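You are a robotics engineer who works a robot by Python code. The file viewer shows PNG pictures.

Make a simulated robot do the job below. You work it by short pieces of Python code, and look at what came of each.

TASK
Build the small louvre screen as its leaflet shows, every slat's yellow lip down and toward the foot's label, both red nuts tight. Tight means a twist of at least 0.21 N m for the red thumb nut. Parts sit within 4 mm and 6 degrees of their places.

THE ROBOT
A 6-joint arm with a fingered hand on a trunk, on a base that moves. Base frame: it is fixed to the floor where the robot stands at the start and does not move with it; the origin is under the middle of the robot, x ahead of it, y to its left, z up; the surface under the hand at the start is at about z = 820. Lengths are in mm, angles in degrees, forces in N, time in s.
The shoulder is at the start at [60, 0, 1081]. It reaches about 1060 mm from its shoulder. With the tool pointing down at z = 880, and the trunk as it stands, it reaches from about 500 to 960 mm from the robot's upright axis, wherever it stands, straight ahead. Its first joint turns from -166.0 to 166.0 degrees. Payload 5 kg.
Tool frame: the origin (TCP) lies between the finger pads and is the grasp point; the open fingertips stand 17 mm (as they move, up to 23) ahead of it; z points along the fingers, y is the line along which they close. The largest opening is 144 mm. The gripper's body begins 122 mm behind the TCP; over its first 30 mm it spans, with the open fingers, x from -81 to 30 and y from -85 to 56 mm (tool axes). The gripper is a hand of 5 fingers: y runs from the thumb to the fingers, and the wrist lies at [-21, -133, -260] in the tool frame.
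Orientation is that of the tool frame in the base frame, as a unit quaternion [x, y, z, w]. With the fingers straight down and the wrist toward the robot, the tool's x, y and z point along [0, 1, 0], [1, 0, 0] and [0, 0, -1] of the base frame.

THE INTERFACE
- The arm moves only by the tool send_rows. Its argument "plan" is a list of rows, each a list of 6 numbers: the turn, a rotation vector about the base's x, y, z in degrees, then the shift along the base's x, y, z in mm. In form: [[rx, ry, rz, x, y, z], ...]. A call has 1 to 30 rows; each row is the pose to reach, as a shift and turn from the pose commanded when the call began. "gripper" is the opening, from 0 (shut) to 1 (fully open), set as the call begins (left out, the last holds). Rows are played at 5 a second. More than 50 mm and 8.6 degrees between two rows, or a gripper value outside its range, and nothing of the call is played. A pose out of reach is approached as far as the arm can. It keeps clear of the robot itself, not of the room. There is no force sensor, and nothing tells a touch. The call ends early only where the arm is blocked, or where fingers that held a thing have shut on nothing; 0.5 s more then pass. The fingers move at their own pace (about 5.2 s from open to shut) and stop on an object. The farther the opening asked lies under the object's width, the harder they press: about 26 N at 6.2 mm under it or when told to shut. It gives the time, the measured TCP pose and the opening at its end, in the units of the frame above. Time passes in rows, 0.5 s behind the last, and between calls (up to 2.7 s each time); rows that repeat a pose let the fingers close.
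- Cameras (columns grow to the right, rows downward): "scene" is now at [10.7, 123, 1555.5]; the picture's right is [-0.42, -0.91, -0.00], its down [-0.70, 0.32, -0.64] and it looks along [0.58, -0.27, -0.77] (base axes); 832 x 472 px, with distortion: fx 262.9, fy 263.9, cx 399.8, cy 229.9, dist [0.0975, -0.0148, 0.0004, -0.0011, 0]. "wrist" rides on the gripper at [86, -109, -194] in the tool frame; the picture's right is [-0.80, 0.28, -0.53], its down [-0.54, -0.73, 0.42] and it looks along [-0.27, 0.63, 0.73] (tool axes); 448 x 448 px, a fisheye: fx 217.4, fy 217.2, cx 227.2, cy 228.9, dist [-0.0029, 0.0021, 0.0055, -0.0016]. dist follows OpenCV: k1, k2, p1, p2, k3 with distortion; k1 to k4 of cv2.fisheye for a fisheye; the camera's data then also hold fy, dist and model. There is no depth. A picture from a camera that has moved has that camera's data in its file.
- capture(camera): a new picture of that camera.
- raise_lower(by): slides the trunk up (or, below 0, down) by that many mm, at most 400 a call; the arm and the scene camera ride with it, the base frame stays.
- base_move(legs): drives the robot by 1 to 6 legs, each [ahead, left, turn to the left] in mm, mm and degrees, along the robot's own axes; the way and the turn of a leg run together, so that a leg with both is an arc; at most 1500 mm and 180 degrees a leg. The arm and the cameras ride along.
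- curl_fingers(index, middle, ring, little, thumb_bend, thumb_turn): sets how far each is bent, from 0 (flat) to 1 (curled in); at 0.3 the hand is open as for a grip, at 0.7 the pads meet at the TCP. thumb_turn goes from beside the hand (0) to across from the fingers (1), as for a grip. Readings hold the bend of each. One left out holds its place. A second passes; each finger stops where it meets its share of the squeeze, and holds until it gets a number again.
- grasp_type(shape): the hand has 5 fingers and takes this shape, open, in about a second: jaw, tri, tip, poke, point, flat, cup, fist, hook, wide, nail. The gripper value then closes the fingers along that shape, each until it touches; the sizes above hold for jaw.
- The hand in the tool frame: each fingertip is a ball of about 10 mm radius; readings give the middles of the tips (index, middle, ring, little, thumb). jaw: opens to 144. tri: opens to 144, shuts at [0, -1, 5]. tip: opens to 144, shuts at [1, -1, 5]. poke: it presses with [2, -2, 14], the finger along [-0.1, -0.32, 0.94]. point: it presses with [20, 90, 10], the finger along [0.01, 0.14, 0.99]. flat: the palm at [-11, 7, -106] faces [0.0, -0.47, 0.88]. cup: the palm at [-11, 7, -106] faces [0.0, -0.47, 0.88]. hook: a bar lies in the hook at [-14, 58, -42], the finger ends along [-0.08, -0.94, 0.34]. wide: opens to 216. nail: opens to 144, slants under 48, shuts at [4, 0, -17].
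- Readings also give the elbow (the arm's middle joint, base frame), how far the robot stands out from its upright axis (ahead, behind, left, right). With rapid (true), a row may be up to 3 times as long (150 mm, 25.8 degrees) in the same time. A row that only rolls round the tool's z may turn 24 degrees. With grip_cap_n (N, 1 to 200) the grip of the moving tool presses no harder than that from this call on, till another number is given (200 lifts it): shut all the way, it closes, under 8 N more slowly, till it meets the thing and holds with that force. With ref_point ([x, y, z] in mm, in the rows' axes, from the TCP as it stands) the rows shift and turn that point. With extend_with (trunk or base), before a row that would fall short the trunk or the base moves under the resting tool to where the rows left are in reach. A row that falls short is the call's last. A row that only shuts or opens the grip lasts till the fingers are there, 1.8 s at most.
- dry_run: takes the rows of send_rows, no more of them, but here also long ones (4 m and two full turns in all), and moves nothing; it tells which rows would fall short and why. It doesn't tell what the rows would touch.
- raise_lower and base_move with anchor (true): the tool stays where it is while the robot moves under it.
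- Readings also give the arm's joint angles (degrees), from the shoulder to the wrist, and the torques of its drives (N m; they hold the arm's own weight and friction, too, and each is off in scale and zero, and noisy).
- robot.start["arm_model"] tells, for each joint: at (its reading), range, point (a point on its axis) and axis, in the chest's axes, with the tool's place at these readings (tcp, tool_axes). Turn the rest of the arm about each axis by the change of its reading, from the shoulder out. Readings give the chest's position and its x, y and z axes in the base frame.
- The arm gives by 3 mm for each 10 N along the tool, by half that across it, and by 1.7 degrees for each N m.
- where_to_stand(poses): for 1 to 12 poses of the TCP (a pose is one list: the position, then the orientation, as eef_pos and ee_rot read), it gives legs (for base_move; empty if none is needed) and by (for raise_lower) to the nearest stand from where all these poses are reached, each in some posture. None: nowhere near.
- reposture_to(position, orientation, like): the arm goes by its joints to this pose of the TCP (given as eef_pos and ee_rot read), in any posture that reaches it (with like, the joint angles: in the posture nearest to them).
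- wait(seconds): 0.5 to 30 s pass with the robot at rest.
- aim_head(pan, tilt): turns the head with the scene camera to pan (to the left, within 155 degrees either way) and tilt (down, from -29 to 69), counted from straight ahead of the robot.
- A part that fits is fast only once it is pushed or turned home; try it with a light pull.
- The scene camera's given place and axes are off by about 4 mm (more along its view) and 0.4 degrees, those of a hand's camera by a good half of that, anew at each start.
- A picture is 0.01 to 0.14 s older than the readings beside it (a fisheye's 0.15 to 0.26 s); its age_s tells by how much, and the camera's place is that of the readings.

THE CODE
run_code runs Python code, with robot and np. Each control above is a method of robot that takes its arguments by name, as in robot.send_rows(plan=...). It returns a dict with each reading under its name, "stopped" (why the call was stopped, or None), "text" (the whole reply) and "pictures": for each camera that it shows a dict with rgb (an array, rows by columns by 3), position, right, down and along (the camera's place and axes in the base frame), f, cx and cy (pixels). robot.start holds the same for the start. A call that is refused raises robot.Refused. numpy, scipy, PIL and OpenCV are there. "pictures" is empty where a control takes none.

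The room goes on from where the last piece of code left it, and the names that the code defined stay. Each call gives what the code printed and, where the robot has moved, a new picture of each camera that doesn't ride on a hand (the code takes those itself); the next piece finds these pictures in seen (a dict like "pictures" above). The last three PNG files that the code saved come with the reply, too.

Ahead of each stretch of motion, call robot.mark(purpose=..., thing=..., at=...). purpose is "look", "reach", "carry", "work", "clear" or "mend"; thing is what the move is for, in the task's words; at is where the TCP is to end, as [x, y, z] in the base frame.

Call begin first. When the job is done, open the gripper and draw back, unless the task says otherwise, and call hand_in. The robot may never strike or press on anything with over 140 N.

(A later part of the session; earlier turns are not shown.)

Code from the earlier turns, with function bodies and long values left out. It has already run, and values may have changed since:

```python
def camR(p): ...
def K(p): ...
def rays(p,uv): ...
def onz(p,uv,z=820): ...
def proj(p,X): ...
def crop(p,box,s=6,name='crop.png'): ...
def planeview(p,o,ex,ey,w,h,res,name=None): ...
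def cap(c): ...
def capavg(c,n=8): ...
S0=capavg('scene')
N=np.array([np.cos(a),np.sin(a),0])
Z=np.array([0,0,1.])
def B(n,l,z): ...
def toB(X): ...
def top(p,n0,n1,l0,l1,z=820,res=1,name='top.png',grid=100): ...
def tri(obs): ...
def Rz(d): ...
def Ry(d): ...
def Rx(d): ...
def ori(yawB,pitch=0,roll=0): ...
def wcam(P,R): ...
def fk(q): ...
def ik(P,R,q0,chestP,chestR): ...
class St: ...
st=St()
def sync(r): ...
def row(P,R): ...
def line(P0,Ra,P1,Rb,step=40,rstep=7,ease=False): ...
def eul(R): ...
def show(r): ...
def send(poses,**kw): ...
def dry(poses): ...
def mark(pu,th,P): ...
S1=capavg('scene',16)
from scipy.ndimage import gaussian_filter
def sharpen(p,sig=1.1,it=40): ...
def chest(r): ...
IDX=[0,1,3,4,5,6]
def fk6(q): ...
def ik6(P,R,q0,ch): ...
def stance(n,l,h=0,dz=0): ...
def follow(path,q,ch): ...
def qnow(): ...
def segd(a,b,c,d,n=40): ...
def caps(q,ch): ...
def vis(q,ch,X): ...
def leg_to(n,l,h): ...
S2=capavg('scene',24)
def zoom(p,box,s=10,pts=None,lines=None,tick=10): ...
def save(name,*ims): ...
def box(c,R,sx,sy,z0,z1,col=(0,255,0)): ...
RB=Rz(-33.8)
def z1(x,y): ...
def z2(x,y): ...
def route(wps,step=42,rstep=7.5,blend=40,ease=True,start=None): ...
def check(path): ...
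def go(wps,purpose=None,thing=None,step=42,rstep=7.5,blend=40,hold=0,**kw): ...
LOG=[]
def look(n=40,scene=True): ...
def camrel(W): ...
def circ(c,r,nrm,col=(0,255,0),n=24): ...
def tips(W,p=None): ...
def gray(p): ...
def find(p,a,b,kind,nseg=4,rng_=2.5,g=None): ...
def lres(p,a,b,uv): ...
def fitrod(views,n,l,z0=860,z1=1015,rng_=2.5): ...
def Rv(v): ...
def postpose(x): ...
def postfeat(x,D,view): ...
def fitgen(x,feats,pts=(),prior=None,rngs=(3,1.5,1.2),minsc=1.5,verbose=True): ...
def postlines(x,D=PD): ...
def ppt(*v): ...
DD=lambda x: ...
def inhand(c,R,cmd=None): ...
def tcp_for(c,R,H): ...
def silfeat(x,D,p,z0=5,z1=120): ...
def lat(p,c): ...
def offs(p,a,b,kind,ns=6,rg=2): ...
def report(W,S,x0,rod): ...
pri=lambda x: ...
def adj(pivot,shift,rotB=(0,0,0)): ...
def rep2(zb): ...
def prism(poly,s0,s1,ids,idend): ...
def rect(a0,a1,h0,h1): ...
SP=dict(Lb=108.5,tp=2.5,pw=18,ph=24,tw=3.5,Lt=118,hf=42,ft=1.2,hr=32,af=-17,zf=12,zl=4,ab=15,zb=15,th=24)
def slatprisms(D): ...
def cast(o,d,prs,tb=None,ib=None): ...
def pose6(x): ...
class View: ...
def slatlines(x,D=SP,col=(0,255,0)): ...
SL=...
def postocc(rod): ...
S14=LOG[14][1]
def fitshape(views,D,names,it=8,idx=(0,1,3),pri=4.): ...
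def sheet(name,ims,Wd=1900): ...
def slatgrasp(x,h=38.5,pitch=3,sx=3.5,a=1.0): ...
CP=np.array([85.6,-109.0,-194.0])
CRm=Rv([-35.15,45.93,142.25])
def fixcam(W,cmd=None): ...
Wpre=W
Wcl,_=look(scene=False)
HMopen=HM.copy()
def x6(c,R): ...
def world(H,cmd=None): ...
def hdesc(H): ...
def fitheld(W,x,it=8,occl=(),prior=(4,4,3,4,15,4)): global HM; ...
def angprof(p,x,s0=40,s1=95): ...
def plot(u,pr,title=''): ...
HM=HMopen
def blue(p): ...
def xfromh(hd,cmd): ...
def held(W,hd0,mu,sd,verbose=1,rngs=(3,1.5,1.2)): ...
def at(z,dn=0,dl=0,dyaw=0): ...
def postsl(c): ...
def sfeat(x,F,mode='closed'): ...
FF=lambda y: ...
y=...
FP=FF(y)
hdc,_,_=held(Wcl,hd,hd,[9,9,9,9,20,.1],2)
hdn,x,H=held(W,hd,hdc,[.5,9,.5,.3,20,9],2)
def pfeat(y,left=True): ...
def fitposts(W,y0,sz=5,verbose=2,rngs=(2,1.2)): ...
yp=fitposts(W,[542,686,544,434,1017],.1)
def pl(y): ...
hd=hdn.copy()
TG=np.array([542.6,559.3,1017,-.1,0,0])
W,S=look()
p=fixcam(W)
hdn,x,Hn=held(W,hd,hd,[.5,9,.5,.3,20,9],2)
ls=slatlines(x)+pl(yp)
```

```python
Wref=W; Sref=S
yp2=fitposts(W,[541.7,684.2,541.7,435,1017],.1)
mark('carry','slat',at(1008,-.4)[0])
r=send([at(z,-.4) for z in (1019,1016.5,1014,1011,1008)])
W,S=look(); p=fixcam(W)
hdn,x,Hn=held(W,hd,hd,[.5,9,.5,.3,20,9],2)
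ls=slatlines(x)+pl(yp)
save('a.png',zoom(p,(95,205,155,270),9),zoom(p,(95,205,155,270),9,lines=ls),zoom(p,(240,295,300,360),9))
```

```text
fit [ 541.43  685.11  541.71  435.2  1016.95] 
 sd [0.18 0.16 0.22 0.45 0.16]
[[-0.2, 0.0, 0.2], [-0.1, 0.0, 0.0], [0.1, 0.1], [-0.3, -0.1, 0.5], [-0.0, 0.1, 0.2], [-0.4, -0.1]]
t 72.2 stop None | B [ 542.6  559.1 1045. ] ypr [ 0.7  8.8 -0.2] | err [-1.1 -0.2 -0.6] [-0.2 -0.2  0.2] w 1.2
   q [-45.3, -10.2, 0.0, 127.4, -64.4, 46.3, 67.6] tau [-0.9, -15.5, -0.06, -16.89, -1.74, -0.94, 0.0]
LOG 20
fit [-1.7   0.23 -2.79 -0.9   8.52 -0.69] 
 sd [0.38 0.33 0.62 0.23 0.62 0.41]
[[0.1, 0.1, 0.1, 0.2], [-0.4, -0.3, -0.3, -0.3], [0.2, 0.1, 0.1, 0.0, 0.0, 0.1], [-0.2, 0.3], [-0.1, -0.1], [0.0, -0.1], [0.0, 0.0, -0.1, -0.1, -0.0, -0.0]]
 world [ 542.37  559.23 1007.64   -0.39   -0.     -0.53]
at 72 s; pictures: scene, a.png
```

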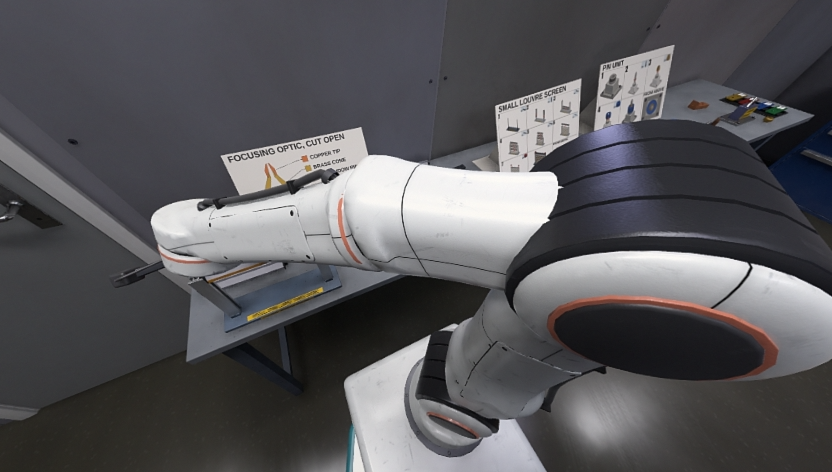

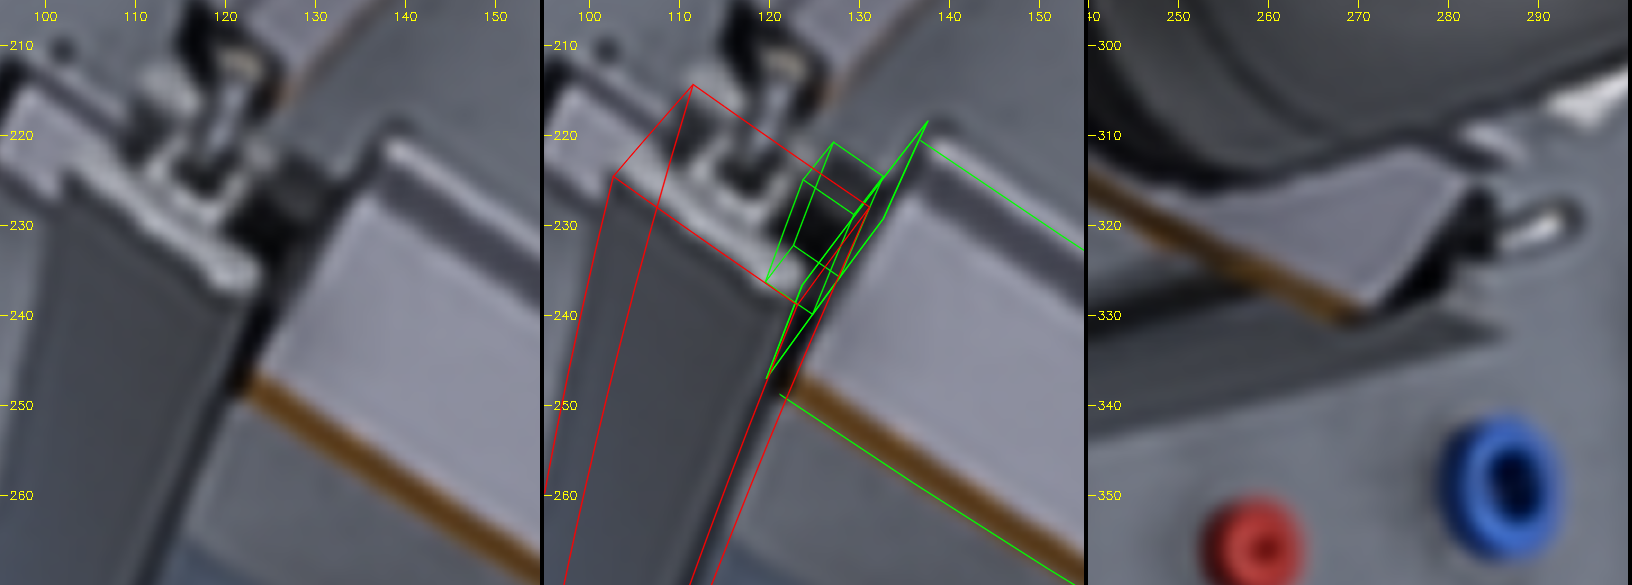

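```python
def slide(z0,z1):
    d=z0-z1; n=max(2,int(np.ceil(d/22))+2); t=np.arange(1,n+1)/n; return z0-d*(.5-.5*np.cos(np.pi*t))*.75-d*t*.25
path=[at(z,-.4) for z in slide(1008,830)]
print(dry(path)); assert check(path)
mark('carry','slat',path[-1][0])
r=send(path)
W,S=look(); p=fixcam(W)
hdn,x,Hn=held(W,hd,hd,[.5,9,.5,.3,20,9],2)
save('a.png',zoom(p,(0,0,448,448),2,tick=50),zoom(p,(95,180,330,360),4))
```

```text
every row is in reach
fingertips at the last pose, as now bent (base frame): [[776.0, 167.0, 864.0], [762.0, 146.0, 864.0], [726.0, 144.0, 959.0], [715.0, 130.0, 965.0], [755.0, 167.0, 863.0]]
rows 11 ik err 0.0 margin 11 maxstep 7 end q [ -45.    9.  136. -102.   35.  119.]
t 74.6 stop None | B [543.5 558.9 871.8] ypr [ 0.6  8.7 -0.3] | err [-0.2 -0.5  4.2] [-0.3 -0.2  0.1] w 1.1
   q [-45.2, 9.0, 0.0, 136.4, -101.5, 35.3, 118.5] tau [-1.02, -14.88, 0.13, -8.22, -0.44, 0.45, -0.1]
LOG 21
fit [-1.78  0.09 -2.71 -1.01  8.4  -0.66] 
 sd [0.38 0.28 0.61 0.23 0.61 0.4 ]
[[0.1, 0.1, 0.1, 0.2], [-0.4, -0.4, -0.3, -0.3], [0.1, 0.1, 0.0, 0.0, 0.0, 0.1], [-0.2, 0.2], [-0.1, -0.0], [0.0, -0.0], [0.0, 0.0, -0.1, -0.1, -0.0, -0.0]]
 world [542.36 559.12 829.7   -0.51  -0.13  -0.48]
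at 75 s; pictures: scene, a.png
```

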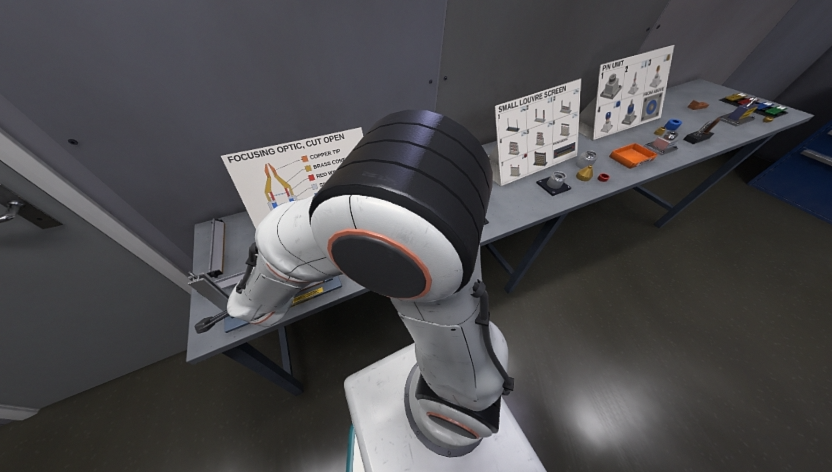

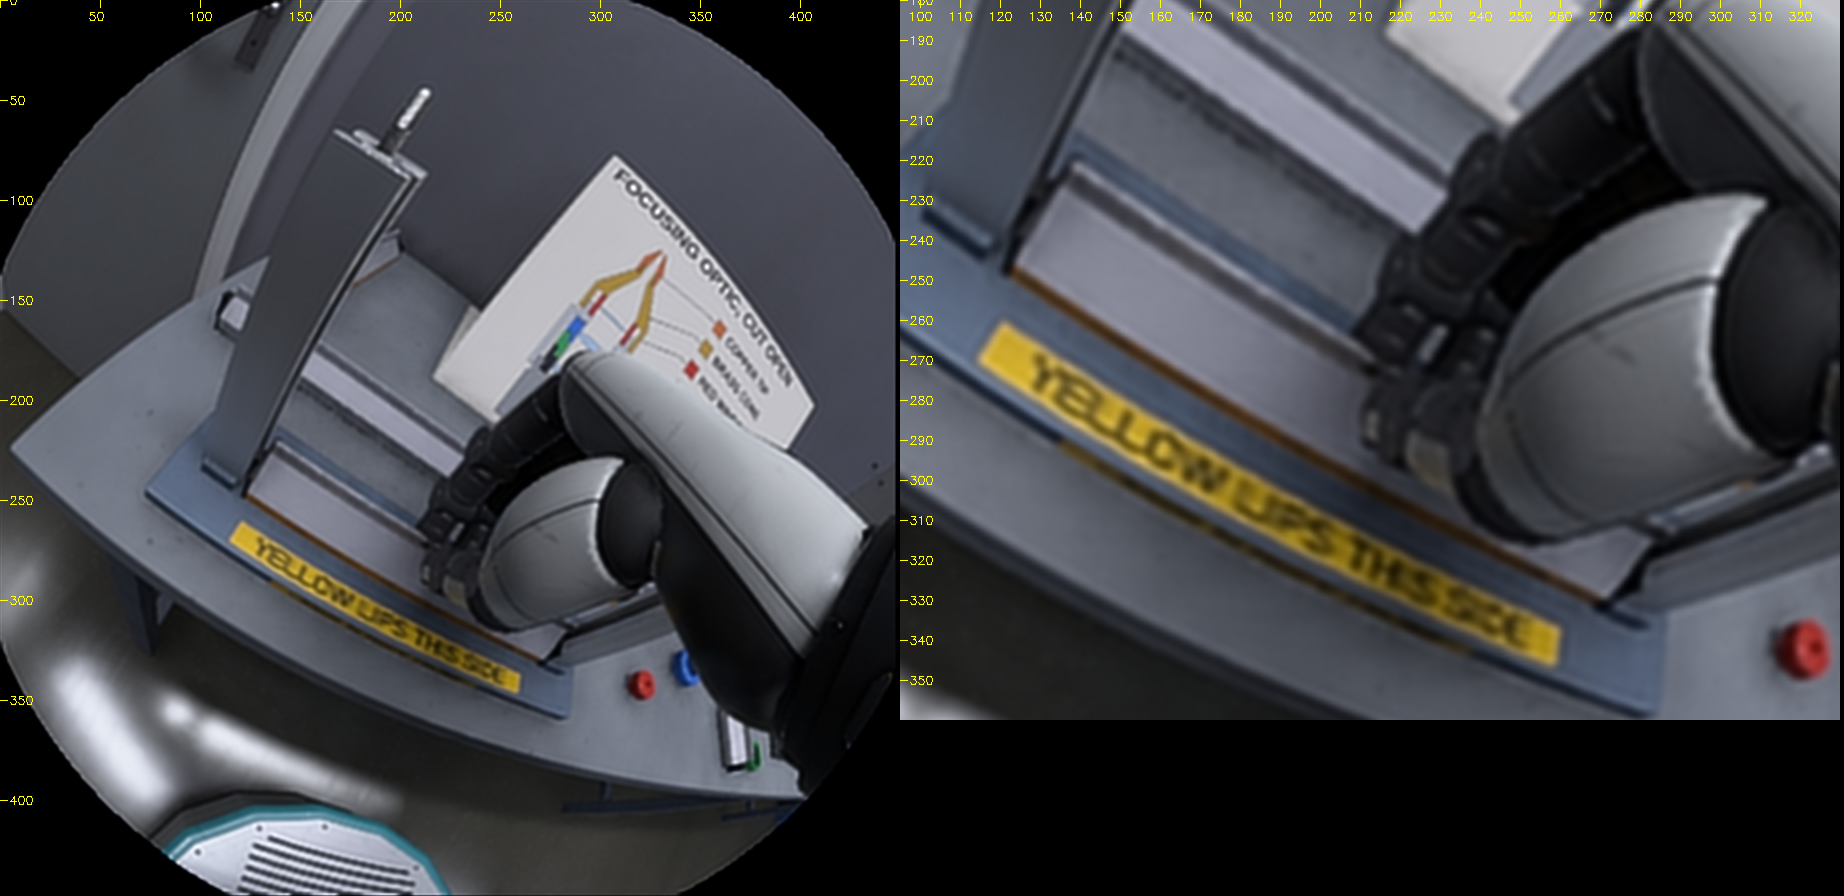

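```python
def footfeat(y):
    n0,n1,l0,l1,z=y
    return [(B(n0,l0+15,z),B(n0,l1-15,z),'edge',6),(B(n1,l0+15,z),B(n1,l1-15,z),'edge',6),(B(n0+3,l0,z),B(n1-3,l0,z),'edge',1),(B(n0+3,l1,z),B(n1-3,l1,z),'edge',1)]
def yel(p): q=dict(p); a=p['rgb'].astype(np.float32); q['g']=a[...,0]-a[...,2]; return q
print(toB(onz(LOG[21][0],[(114.5,269.5),(120.5,261),(259,346.5),(260,337)],831)))
ps=[LOG[i][0] for i in (7,13,18,19,20,21,4,5,6)]
y=fitgen([499,514,460,660,831],[(yel(q),footfeat) for q in ps],rngs=(4,3,3),verbose=1,minsc=5)
y=fitgen([499,514,460,660,831],[(yel(q),footfeat) for q in (S0,S1,S2,S14)],rngs=(2,2),verbose=1,minsc=5)
# nut by the foot: its hole from several views
def nuthole(p,X,rad=4):
    q=proj(p,X)[0]; a=p['rgb'].astype(np.float32); red=gaussian_filter(a[...,0],.7); dog=gaussian_filter(a[...,0],2.0)-red
    isred=gaussian_filter(a[...,0]-a[...,2],2)>35
    x0,y0=int(round(q[0])),int(round(q[1])); sub=(dog*isred)[y0-rad:y0+rad+1,x0-rad:x0+rad+1]; j,i=np.unravel_index(sub.argmax(),sub.shape); j+=y0-rad; i+=x0-rad
    pk=lambda a,b,c:.5*(a-c)/(a-2*b+c)
    return np.array([i+pk(*dog[j,i-1:i+2]),j+pk(*dog[j-1:j+2,i])])
ob=[(LOG[i][0],nuthole(LOG[i][0],B(552,308,834))) for i in (0,3,4,5,6,7,13,18,19,20)]
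X,e=tri(ob); print('nut1 hole',toB(X),np.array(e).T)
ob=[(LOG[i][0],nuthole(LOG[i][0],B(652,-230,834))) for i in (0,14,15,16,17)]
X,e=tri(ob); print('nut2 hole',toB(X),np.array(e).T)
for i in (4,5,6,7,18,19,20,21,14,15,16,17):
    rr=LOG[i][0]['r']; cp,cr=chest(rr); pf=fk6(np.array(rr['joint angles'])[IDX])[0]
    print(i,'fk-cmd',toB(cp+cr@pf-LOG[i][0]['cmd'][0]),'eef-cmd',toB(np.array(rr['eef_pos'])-LOG[i][0]['cmd'][0]),'chest z',cp[2])
```

```text
[[501.25 660.41 831.  ]
 [513.74 659.95 831.  ]
 [499.31 460.25 831.  ]
 [513.09 461.04 831.  ]]
fit [503.88 518.69 456.37 660.88 822.15] 
 sd [0.14 0.14 0.38 0.22 0.4 ]
fit [497.89 512.63 460.22 660.75 832.74] 
 sd [0.63 0.65 0.44 0.57 0.94]
nut1 hole [553.88 311.76 831.39] [[-0.42 -0.65  3.2  -1.56 -0.97 -2.27  3.42 -2.72  2.76 -2.22]
 [ 0.51  0.83  3.15 -0.55 -0.17 -1.9  -4.24 -1.03  3.41 -0.73]]
nut2 hole [ 649.21 -228.77  838.7 ] [[-0.02 -0.34 -0.39  0.8   0.02]
 [-0.02 -0.08 -0.66  0.32  0.48]]
4 fk-cmd [-0.71 -0.65  0.25] eef-cmd [-0.83 -0.41  0.76] chest z 1080.6
5 fk-cmd [-0.07 -0.88  0.97] eef-cmd [-0.47 -0.51  0.86] chest z 1080.6
6 fk-cmd [-0.23  0.04  0.65] eef-cmd [-0.53  0.46  0.86] chest z 1080.5
7 fk-cmd [-1.98 -0.12  3.88] eef-cmd [-1.98  0.46  4.  ] chest z 1081.1
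18 fk-cmd [-0.49 -1.1  -1.41] eef-cmd [-1.91  0.54 -0.8 ] chest z 1079.2
19 fk-cmd [ 0.31 -0.13 -1.23] eef-cmd [-0.29 -1.09 -0.55] chest z 1079.2
20 fk-cmd [-0.45 -0.22 -1.48] eef-cmd [-1.08 -0.21 -0.65] chest z 1079.2
21 fk-cmd [ 0.53 -0.25  2.97] eef-cmd [-0.19 -0.45  4.15] chest z 1079.5
14 fk-cmd [0.1  0.74 0.78] eef-cmd [ 0.71 -0.62  0.2 ] chest z 1080.8
15 fk-cmd [-0.11  1.45  0.73] eef-cmd [-0.06  0.29 -0.4 ] chest z 1080.8
16 fk-cmd [-1.13 -0.36  0.63] eef-cmd [ 0.07 -0.53  0.7 ] chest z 1080.8
17 fk-cmd [-0.22  0.67  1.46] eef-cmd [-0.82  0.44  0.5 ] chest z 1080.8
at 75 s; pictures: none, as the robot has not moved
```

```python
SL.update(A=[807,731.3,820,87,0,0],B=[647.5,656.5,820,179.8,0,0],C=[652.5,383,820,-12.4,0,0],D=[604.5,105.3,820,100.2,0,0],F=[743.5,-121,820,169.25,0,0])
for q in (S2,S1,LOG[14][0],LOG[8][0],LOG[1][0]):
    vv=View(q,SL['E']); print('E',vv.fitpose(SP,it=6))
def allik(P,R,ch):
    d=ch[1].T@(P+R@[-21,-133,-260]-ch[0]); az=-np.degrees(np.arctan2(d[1],d[0]-60)); out=[]
    for q4 in (-150,-60,30,120):
        for q5 in (-110,-40,40,110):
            q,e=ik6(P,R,[az,20,90,q4,q5,0],ch); q=(q+180)%360-180
            if e<.5 and q[2]>0 and not any(np.abs(q-o).max()<2 for o in out): out.append(q)
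    return out
ch=chest(st.r)
for k in 'ABCDEF':
    P,R=slatgrasp(SL[k],39.5,7); print(k,[q.round().astype(int).tolist() for q in allik(P,R,ch)])
```

```text
E [911.62  -1.03 820.    -0.35   0.     0.  ]
E [913.57  -3.06 820.    -0.32   0.     0.  ]
E [917.5   -2.84 820.    -0.55   0.     0.  ]
E [916.52  -0.39 820.    -0.86   0.     0.  ]
E [912.94  -3.11 820.    -1.23   0.     0.  ]
A [[-22, 70, 35, -114, -73, 118], [-22, 70, 35, 25, 73, -102]]
B []
C [[-18, 13, 132, 84, -24, -48], [-18, 13, 132, -108, 24, 120]]
D [[32, 43, 83, -115, -106, 70], [32, 43, 83, -3, 106, -177]]
E [[26, 55, 62, -132, -32, 133], [26, 55, 62, 32, 32, -64]]
F []
at 75 s; pictures: none, as the robot has not moved
```

```python
WR=np.array([-21,-133,-260.]); FA=np.array([0,.6,.8]); FO=np.array([0,.8,-.6]); FX=np.array([1.,0,0])
def toollines(cmd):
    P,R=cmd; f=lambda v: P+R@np.array(v); o=[(f(WR-60*FA),f(WR+160*FA),(255,0,0))]
    for al in (0,40,80,120): o+=circ(f(WR+al*FA),35,R@FA,(0,255,255),16)
    o+=box(f(CP),R@CRm,30,30,-20,0)
    return o
ims=[]
for i,bx in ((4,(20,0,330,170)),(6,(110,0,350,210)),(7,(215,150,365,270)),(21,(180,200,340,350))):
    Wq,Sq=LOG[i]; ims.append(zoom(Sq,bx,3 if i==4 else 3.5 if i==6 else 5,lines=toollines(Wq['cmd']),tick=50))
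sheet('a.png',ims)
```

```text
at 75 s; pictures: a.png
```

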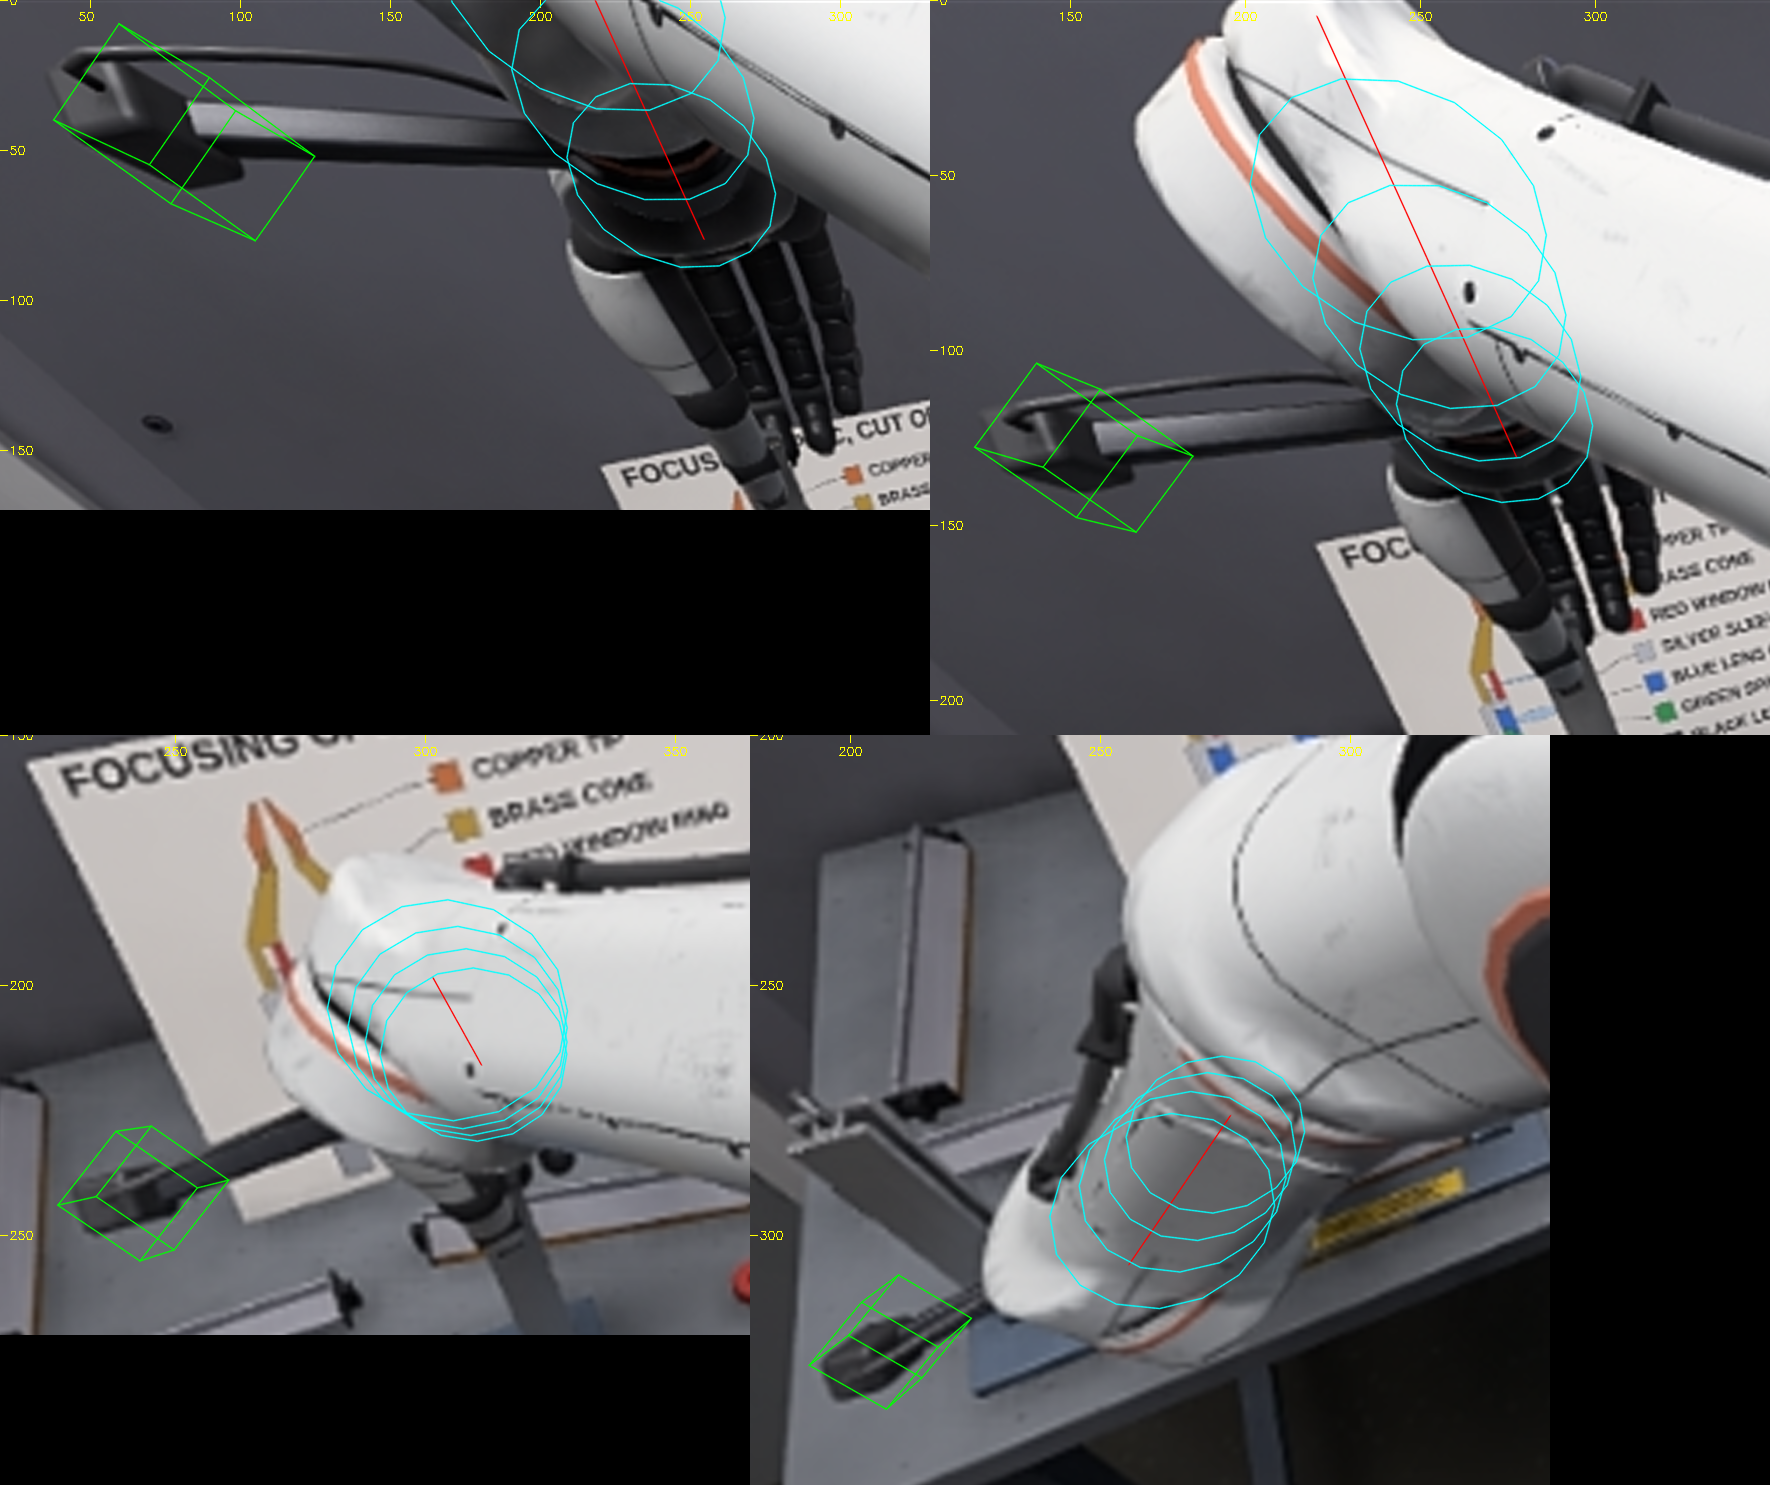

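```python
CA=CRm[:,2]
A_=np.array
HC=[('wrist',WR-45*FA,WR+25*FA,48),('flange',WR+25*FA,WR+110*FA,34),('brk',WR+85*FA,CP-15*CA,9),('cam',CP-7*CA,CP-25*CA,14)]
for xx in (-58,-25,7): HC.append(('palm',A_([xx*.6-8,-48,-156.]),A_([xx,32,-105.]),25))
for xx in (16,-12): HC+=[('fing',A_([xx,45,-90.]),A_([xx,50,-42.]),12),('fing',A_([xx,50,-42.]),A_([xx*.8,22,3.]),11)]
for xx in (-42,-66): HC+=[('curl',A_([xx,40,-90.]),A_([xx,30,-42.]),12),('curl',A_([xx,30,-42.]),A_([xx,-5,-55.]),12)]
HC+=[('thumb',A_([3,-40,-115.]),A_([3,-48,-52.]),26),('thumb',A_([3,-48,-45.]),A_([0,-22,3.]),13)]
HS=[(n,a+(b-a)*t,r_) for n,a,b,r_ in HC for t in np.linspace(0,1,int(np.linalg.norm(b-a)/6)+2)]
HSn=[h[0] for h in HS]; HSp=A_([h[1] for h in HS]); HSr=A_([h[2] for h in HS])
def dbox(X,lo,hi): 
    d=np.maximum(A_(lo)-X,X-A_(hi)); return np.linalg.norm(np.maximum(d,0),axis=1)+np.minimum(d.max(1),0)
def dquad(X,o,e1,e2):
    o,e1,e2=A_(o,float),A_(e1,float),A_(e2,float); u=np.clip((X-o)@e1/(e1@e1),0,1); v_=np.clip((X-o)@e2/(e2@e2),0,1)
    return np.linalg.norm(X-o-u[:,None]*e1-v_[:,None]*e2,axis=1)-2
ENV={'postR':lambda X:dbox(X,(533,420,820),(551,449,1017)),'rodR':lambda X:dbox(X,(539,431,820),(545,438,1041)),
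 'postL':lambda X:dbox(X,(533,672,820),(551,701,1017)),'rodL':lambda X:dbox(X,(539,683,820),(545,690,1041)),
 'leaf1':lambda X:dquad(X,(744,176,820),(0,422,0),(149,0,266)),'leaf2':lambda X:dquad(X,(670,-323,820),(18,-420,0),(155,5,265)),
 'wall':lambda X:953-X[:,0],'bench':lambda X:dbox(X,(461,-2000,780),(950,800,820))}
def clear(P,R,q=None,ch=None,extra=None):
    X=P+HSp@R.T; rr=HSr; nm=list(HSn)
    if q is not None:
        for i,(a,b,r_) in enumerate(caps(q,ch)[:5]):
            X=np.vstack([X,np.linspace(a,b,12)]); rr=np.r_[rr,[r_]*12]; nm+=['arm%d'%i]*12
    o={}
    for k,f in ENV.items():
        d=f(toB(X))-rr; i=d.argmin(); o[k]=(round(float(d[i])),nm[i])
    if extra is not None:
        c,Rr=world(extra[0],(P,R)); Xe=toB(c+extra[1]@Rr.T)
        for k,f in ENV.items():
            d=f(Xe).min()
            if k!='bench' and d<o[k][0]: o[k]=(round(float(d)),'load')
    return o
def worst(o,lim=45): return {k:v_ for k,v_ in o.items() if v_[0]<lim and not(k=='bench' and v_[0]>15)}
SLP=A_([(a,s_,h) for s_ in np.linspace(-110,110,23) for a,h in((-18,0),(15,0),(-15,23),(15,23),(0,38))]+[(0,117.5,0),(0,-117.5,0)],float)
def audit(path,extra=None,q=None,ch=None,lim=45):
    ch=ch or chest(st.r); q=qnow() if q is None else q
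    dens=[path[0]]
    for a,b in zip(path[:-1],path[1:]): dens+=line(*a,*b,12,3)
    qs,e,m=follow(dens,q,ch); o={}
    for i,((P,R),qq) in enumerate(zip(dens,qs)):
        for k,v_ in clear(P,R,qq,ch,extra).items():
            if k not in o or v_[0]<o[k][0]: o[k]=v_+(round(i/len(dens),2),)
    print('rows',len(path),'ik %.1f margin %.0f'%(e,m),'end',qs[-1].round(),worst(o,lim)); return qs[-1]
print('now',worst(clear(st.P,st.R)))
for sx in (0,-20,-40,-60):
    for pi in (5,0,-4):
        for dy in (0,8):
            xx=A_(SL['C'],float); P,R=slatgrasp(xx,39.5,pi,sx); R=Rz(dy)@R; print('C',sx,pi,dy,worst(clear(P,R)))
for pi in (0,4,8):
    P,R=slatgrasp(SL['D'],39.5,pi,0); print('D',pi,[q.round().tolist() for q in allik(P,R,ch)])
for sx in (0,20):
  for pi in (0,7):
    P,R=slatgrasp(SL['A'],39.5,pi,sx); q=[q for q in allik(P,R,ch) if q[4]>0][0]; print('A',sx,pi,q.round(),worst(clear(P,R,q,ch),70))
for pi in (8,15,22,30):
    P,R=slatgrasp([914,-2,820,-.5,0,0],39.5,pi,0); print('E',pi,worst(clear(P,R)))
for pi in (0,7):
    P,R=slatgrasp(SL['B'],39.5,pi,0); print('B',pi,worst(clear(P,R),70))
    P,R=slatgrasp(SL['F'],39.5,pi,0); print('F',pi,worst(clear(P,R),70))
```

```text
now {'postR': (28, 'palm'), 'rodR': (40, 'palm')}
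C 0 5 0 {'postR': (9, 'flange'), 'rodR': (-2, 'brk')}
C 0 5 8 {'postR': (21, 'flange'), 'rodR': (-1, 'brk')}
C 0 0 0 {'postR': (21, 'flange'), 'rodR': (16, 'brk')}
C 0 0 8 {'postR': (30, 'flange'), 'rodR': (11, 'brk')}
C 0 -4 0 {'postR': (31, 'flange'), 'rodR': (30, 'brk')}
C 0 -4 8 {'postR': (39, 'flange'), 'rodR': (25, 'brk')}
C -20 5 0 {'postR': (22, 'brk'), 'rodR': (-1, 'brk')}
C -20 5 8 {'postR': (20, 'cam'), 'rodR': (5, 'brk')}
C -20 0 0 {'postR': (33, 'brk'), 'rodR': (13, 'brk')}
C -20 0 8 {'postR': (29, 'cam'), 'rodR': (11, 'brk')}
C -20 -4 0 {'postR': (43, 'cam'), 'rodR': (28, 'brk')}
C -20 -4 8 {'postR': (36, 'cam'), 'rodR': (20, 'cam')}
C -40 5 0 {'postR': (18, 'cam'), 'rodR': (2, 'brk')}
C -40 5 8 {'postR': (19, 'cam'), 'rodR': (5, 'cam')}
C -40 0 0 {'postR': (28, 'cam'), 'rodR': (11, 'cam')}
C -40 0 8 {'postR': (28, 'cam'), 'rodR': (4, 'cam')}
C -40 -4 0 {'postR': (38, 'cam'), 'rodR': (21, 'cam')}
C -40 -4 8 {'postR': (35, 'cam'), 'rodR': (12, 'cam')}
C -60 5 0 {'postR': (17, 'cam'), 'rodR': (-4, 'cam')}
C -60 5 8 {'postR': (21, 'cam'), 'rodR': (11, 'cam')}
C -60 0 0 {'postR': (28, 'cam'), 'rodR': (4, 'cam')}
C -60 0 8 {'postR': (28, 'cam'), 'rodR': (7, 'cam')}
C -60 -4 0 {'postR': (36, 'cam'), 'rodR': (17, 'cam')}
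C -60 -4 8 {'postR': (35, 'cam'), 'rodR': (14, 'cam')}
D 0 [[30.0, 39.0, 87.0, -123.0, -97.0, 68.0], [30.0, 39.0, 87.0, -2.0, 97.0, -171.0]]
D 4 [[31.0, 42.0, 84.0, -118.0, -102.0, 70.0], [31.0, 42.0, 84.0, -2.0, 102.0, -174.0]]
D 8 [[32.0, 44.0, 81.0, -114.0, -108.0, 71.0], [32.0, 44.0, 81.0, -3.0, 108.0, -177.0]]
Traceback (most recent call last):
  File "code55", line 54, in <module>
    P,R=slatgrasp(SL['A'],39.5,pi,sx); q=[q for q in allik(P,R,ch) if q[4]>0][0]; print('A',sx,pi,q.round(),worst(clear(P,R,q,ch),70))
                                         ~~~~~~~~~~~~~~~~~~~~~~~~~~~~~~~~~~~~^^^
IndexError: list index out of range
at 75 s; pictures: none, as the robot has not moved
```

```python
SL['E']=[914,-2,820,-.5,0,0]
def test(k,pi,sx=0,ch=None,lim=60):
    P,R=slatgrasp(SL[k],39.5,pi,sx); qs=[q for q in allik(P,R,ch) if q[4]>0]
    print(k,'pitch',pi,'sx',sx,qs[0].round() if qs else None,worst(clear(P,R,qs[0] if qs else None,ch),lim))
for pi in (4,7): test('A',pi,0,ch)
for pi in (8,15,22,30): test('E',pi,0,ch)
for stn in ((170,330,0,0),(190,230,0,0),(150,150,0,0),(150,50,0,0)):
    c2=stance(*stn); print(stn)
    for k in 'ABDF': test(k,3,0,c2)
    for z in (1070,1000,900):
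        P,R=at(z); print('  place',z,[q.round() for q in allik(P,R,c2) if q[4]>0])
```

```text
A pitch 4 sx 0 [-23.  73.  27.  19.  77. -98.] {'rodR': (59, 'arm2'), 'leaf1': (5, 'arm4')}
A pitch 7 sx 0 [ -22.   71.   32.   24.   74. -102.] {'leaf1': (-2, 'arm4')}
E pitch 8 sx 0 [ 26.  55.  62.  34.  31. -65.] {'wall': (-18, 'fing')}
E pitch 15 sx 0 [ 27.  52.  71.  62.  25. -91.] {'wall': (-12, 'fing')}
E pitch 22 sx 0 [  28.   51.   77.   92.   27. -121.] {'wall': (-5, 'fing'), 'bench': (15, 'thumb')}
E pitch 30 sx 0 [  29.   51.   82.  113.   36. -147.] {'wall': (4, 'fing'), 'bench': (13, 'thumb')}
(170, 330, 0, 0)
A pitch 3 sx 0 [ -23.   45.   78.   35.   57. -110.] {'leaf1': (7, 'arm4')}
B pitch 3 sx 0 [-32.  48.  73. -19. 116. 168.] {'postL': (36, 'fing'), 'rodL': (44, 'fing')}
D pitch 3 sx 0 [ 41.  33.  99.  -6.  99. 178.] {}
F pitch 3 sx 0 None {'wall': (-14, 'wrist')}
  place 1070 [array([-55., -32., 136., -62.,  65.,  56.])]
  place 1000 [array([-55., -29., 144., -66.,  56.,  69.])]
  place 900 [array([-55., -18., 152., -81.,  45.,  97.])]
(190, 230, 0, 0)
A pitch 3 sx 0 [-32.  50.  70.  33.  54. -99.] {'leaf1': (7, 'arm4')}
B pitch 3 sx 0 [-39.  56.  59. -17. 121. 175.] {'postL': (36, 'fing'), 'rodL': (44, 'fing')}
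D pitch 3 sx 0 [  33.   23.  114.    3.   88. -176.] {}
F pitch 3 sx 0 [ 29.  63.  46. -67. 141. 107.] {'wall': (-14, 'wrist')}
  place 1070 [array([-68., -18., 125., -69.,  73.,  67.])]
  place 1000 [array([-68., -14., 132., -71.,  65.,  79.])]
  place 900 [array([-68.,  -4., 139., -80.,  54., 101.])]
(150, 150, 0, 0)
A pitch 3 sx 0 [-35.  68.  37.  21.  64. -86.] {'leaf1': (7, 'arm4')}
B pitch 3 sx 0 None {'postL': (36, 'fing'), 'rodL': (44, 'fing')}
D pitch 3 sx 0 [  23.   23.  115.   11.   83. -167.] {}
F pitch 3 sx 0 [ 22.  63.  45. -65. 144. 111.] {'wall': (-14, 'wrist')}
  place 1070 [array([-67.,  -3., 112., -68.,  71.,  68.])]
  place 1000 [array([-67.,   0., 118., -71.,  64.,  79.])]
  place 900 [array([-67.,   9., 124., -78.,  55.,  98.])]
(150, 50, 0, 0)
A pitch 3 sx 0 None {'leaf1': (16, 'wrist')}
B pitch 3 sx 0 None {'postL': (36, 'fing'), 'rodL': (44, 'fing')}
D pitch 3 sx 0 [  11.   20.  120.   21.   76. -159.] {}
F pitch 3 sx 0 [ 15.  56.  59. -52. 133. 127.] {'wall': (-14, 'wrist')}
  place 1070 [array([-71.,  11.,  95., -70.,  77.,  67.])]
  place 1000 [array([-71.,  14., 101., -71.,  70.,  77.])]
  place 900 [array([-71.,  21., 107., -75.,  61.,  93.])]
at 75 s; pictures: none, as the robot has not moved
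```

```python
def dark(p,uv,rad=3,s1=1.,s2=2.5):
    a=p['rgbf'].mean(2); dog=gaussian_filter(a,s2)-gaussian_filter(a,s1)
    x0,y0=int(round(uv[0])),int(round(uv[1])); sub=dog[y0-rad:y0+rad+1,x0-rad:x0+rad+1]; j,i=np.unravel_index(sub.argmax(),sub.shape); j+=y0-rad; i+=x0-rad
    pk=lambda a,b,c:.5*(a-c)/(a-2*b+c)
    return np.array([i+pk(*dog[j,i-1:i+2]),j+pk(*dog[j-1:j+2,i])])
for us in (((298,99),(514,86),(430,81),(383.5,55.5)),((317,116.5),(533,86.5),(444,78),(387.5,64))):
    ob=[(q,dark(q,u)) for q,u in zip((LOG[0][0],S1,S2),us)]; X,e=tri(ob); print('wall screw',toB(X),np.array(e).T)
ob=[(q,dark(q,u)) for q,u in ((S1,(240.5,66)),(S2,(72,142)),(LOG[4][0],(124.5,80.5)),(LOG[13][0],(248.5,43.5)))]; X,e=tri(ob); print('wall screw',toB(X),np.array(e).T)
def modellines(Wq,p,which=None):
    P,R=Wq['cmd']; o=[]
    for n,a,b,r_ in HC:
        if which and n not in which: continue
        for c in (a,b): c=P+R@c; o+=circ(c,r_,c-p['position'],(0,255,0),16)
    return o
ims=[]
for i,bx,sc in ((8,(455,105,525,180),8),(3,(475,85,545,170),8),(14,(515,140,575,200),9)):
    Wq,Sq=LOG[i]; ims.append(zoom(Sq,bx,sc,lines=modellines(Wq,Sq,['fing','thumb']),tick=50))
for i,bx,sc in ((13,(0,190,230,340),4),(18,(60,150,270,290),4)):
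    Wq,Sq=LOG[i]; ims.append(zoom(Sq,bx,sc,lines=modellines(Wq,Sq,['wrist','cam','brk']),tick=50))
sheet('a.png',ims)
```

```text
wall screw [ 958.02 -120.29 1150.45] [[-0.45  0.1   0.19]
 [-0.23  0.06 -0.21]]
wall screw [ 957.35 -180.28 1150.34] [[-0.63  0.06  0.33]
 [-0.31  0.15 -0.38]]
wall screw [ 962.88  871.49 1148.3 ] [[ 0.23  0.91 -1.98 -0.38]
 [-0.75 -1.65  0.92 -0.05]]
at 75 s; pictures: a.png
```

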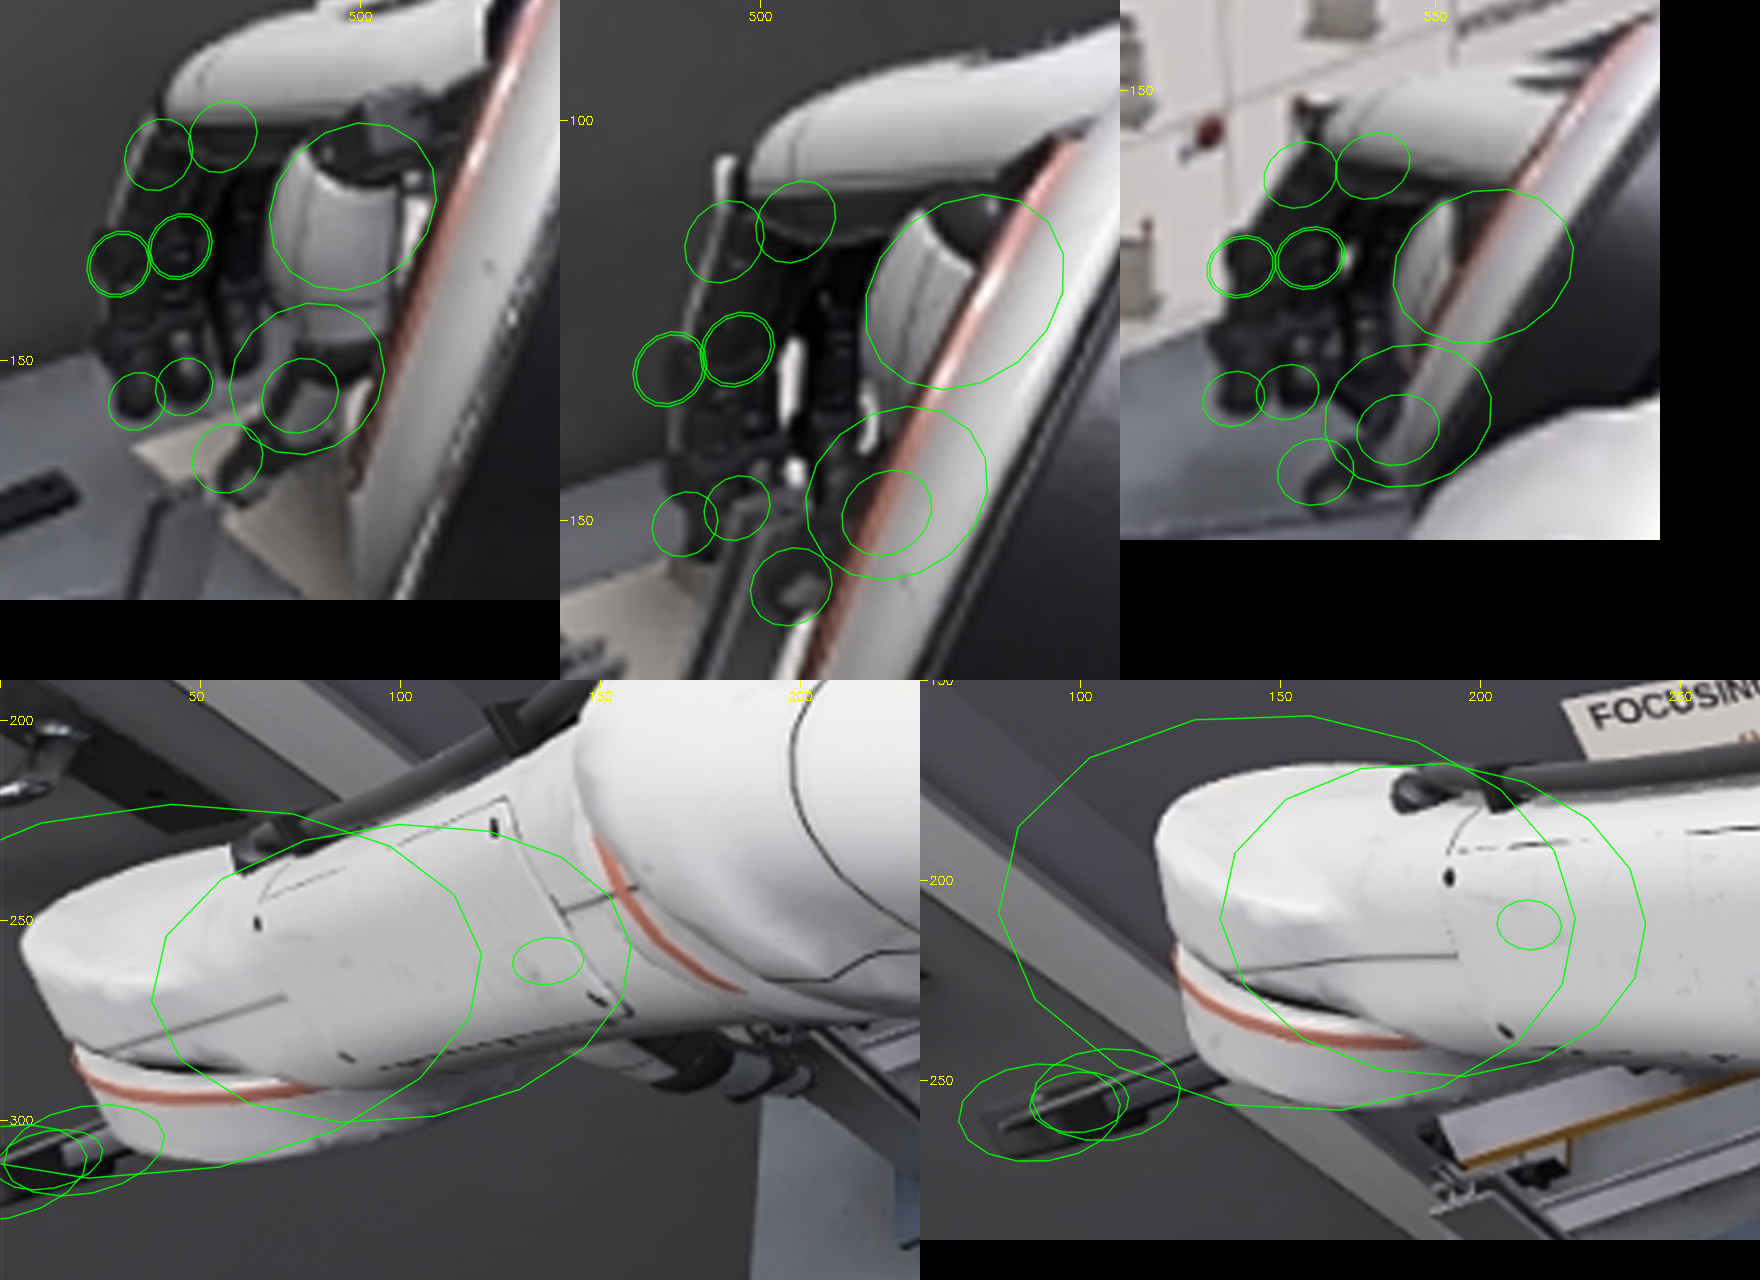

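```python
HC[0]=('wrist',WR,WR+20*FA,50)
HC=[h for h in HC if h[0]!='fing']
for xx in (16,-12): HC+=[('fing',A_([xx,43,-90.]),A_([xx,42,-42.]),12),('fing',A_([xx,42,-42.]),A_([xx,34,-18.]),12),('fing',A_([xx,34,-18.]),A_([xx*.8,20,4.]),10)]
HS=[(n,a+(b-a)*t,r_) for n,a,b,r_ in HC for t in np.linspace(0,1,int(np.linalg.norm(b-a)/6)+2)]
HSn=[h[0] for h in HS]; HSp=A_([h[1] for h in HS]); HSr=A_([h[2] for h in HS])
ENV['wall']=lambda X:957-X[:,0]
Pg,Rg=slatgrasp(SL['C'],39.3,0,.8)
P=st.P+4*Z; Rp=st.R
wps=[(P+195*Z,Rp),(B(650,440,1062),ori(-8,0)),(Pg+110*Z+4*N,Rg),(Pg+42*Z,Rg)]
audit([(P,Rp)]+route(wps,start=(P,Rp),blend=35)+[(Pg,Rg)])
```

```text
rows 16 ik 0.0 margin 11 end [-15.  14. 127. -77.  20.  89.] {'postR': (13, 'arm4', 0.98), 'rodR': (8, 'arm4', 0.98)}
at 75 s; pictures: none, as the robot has not moved
```

```python
def release(up=3,w=20,thing='slat'):
    mark('clear',thing,st.P+up*Z); return send([(st.P+up*Z,st.R)]*2,gripper=w/144)
def measure(k,W,mode='hover'):
    global HM
    HM=HMopen; v=View(fixcam(W),SL[k]); x=v.fitpose(SP,it=6).copy()
    y=fitgen(x[[0,1,3]],[(blue(fixcam(W)),lambda y:sfeat([y[0],y[1],820,y[2],0,0],FP,mode))],rngs=(2,1.2),minsc=6,verbose=0)
    print('render fit',x[[0,1,3]],'line fit',y); return A_([y[0],y[1],820,y[2],0,0])
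cmd1=at(1008,-.4); H1s=H
r=release(4)
r=go(wps,'reach','slat',step=40,blend=35)
W,S=look(); xC=measure('C',W)
save('a.png',zoom(fixcam(W),(0,0,448,448),2,tick=50,lines=slatlines(xC)),zoom(S,(170,170,400,340),4,tick=50))
```

```text
t 75.5 stop None | B [542.6 558.7 869.9] ypr [ 0.7  8.7 -0.3] | err [-1.  -0.6 -1.7] [-0.3 -0.2  0.2] w 14.9
   q [-45.2, 8.9, 0.0, 136.5, -101.2, 35.2, 118.2] tau [-0.76, -19.28, 0.2, -12.33, -1.0, 1.15, 0.0]
rows 14 ik err 0.0 margin 11 maxstep 13 end q [-15.   9. 126. -61.  23.  71.]
t 79.2 stop None | B [653.9 383.5 902.2] ypr [-12.5  -0.2  -0.2] | err [ 0.2 -0.1  0.9] [-0.1  0.2 -0.1] w 19.0
   q [-15.4, 9.0, 0.0, 125.8, -61.5, 23.3, 71.3] tau [-1.03, -21.79, 0.24, -14.21, -0.7, -0.57, 0.01]
LOG 22
render fit [654.25 382.25 -12.08] line fit [653.34 383.3  -12.6 ]
at 79 s; pictures: scene, a.png
```

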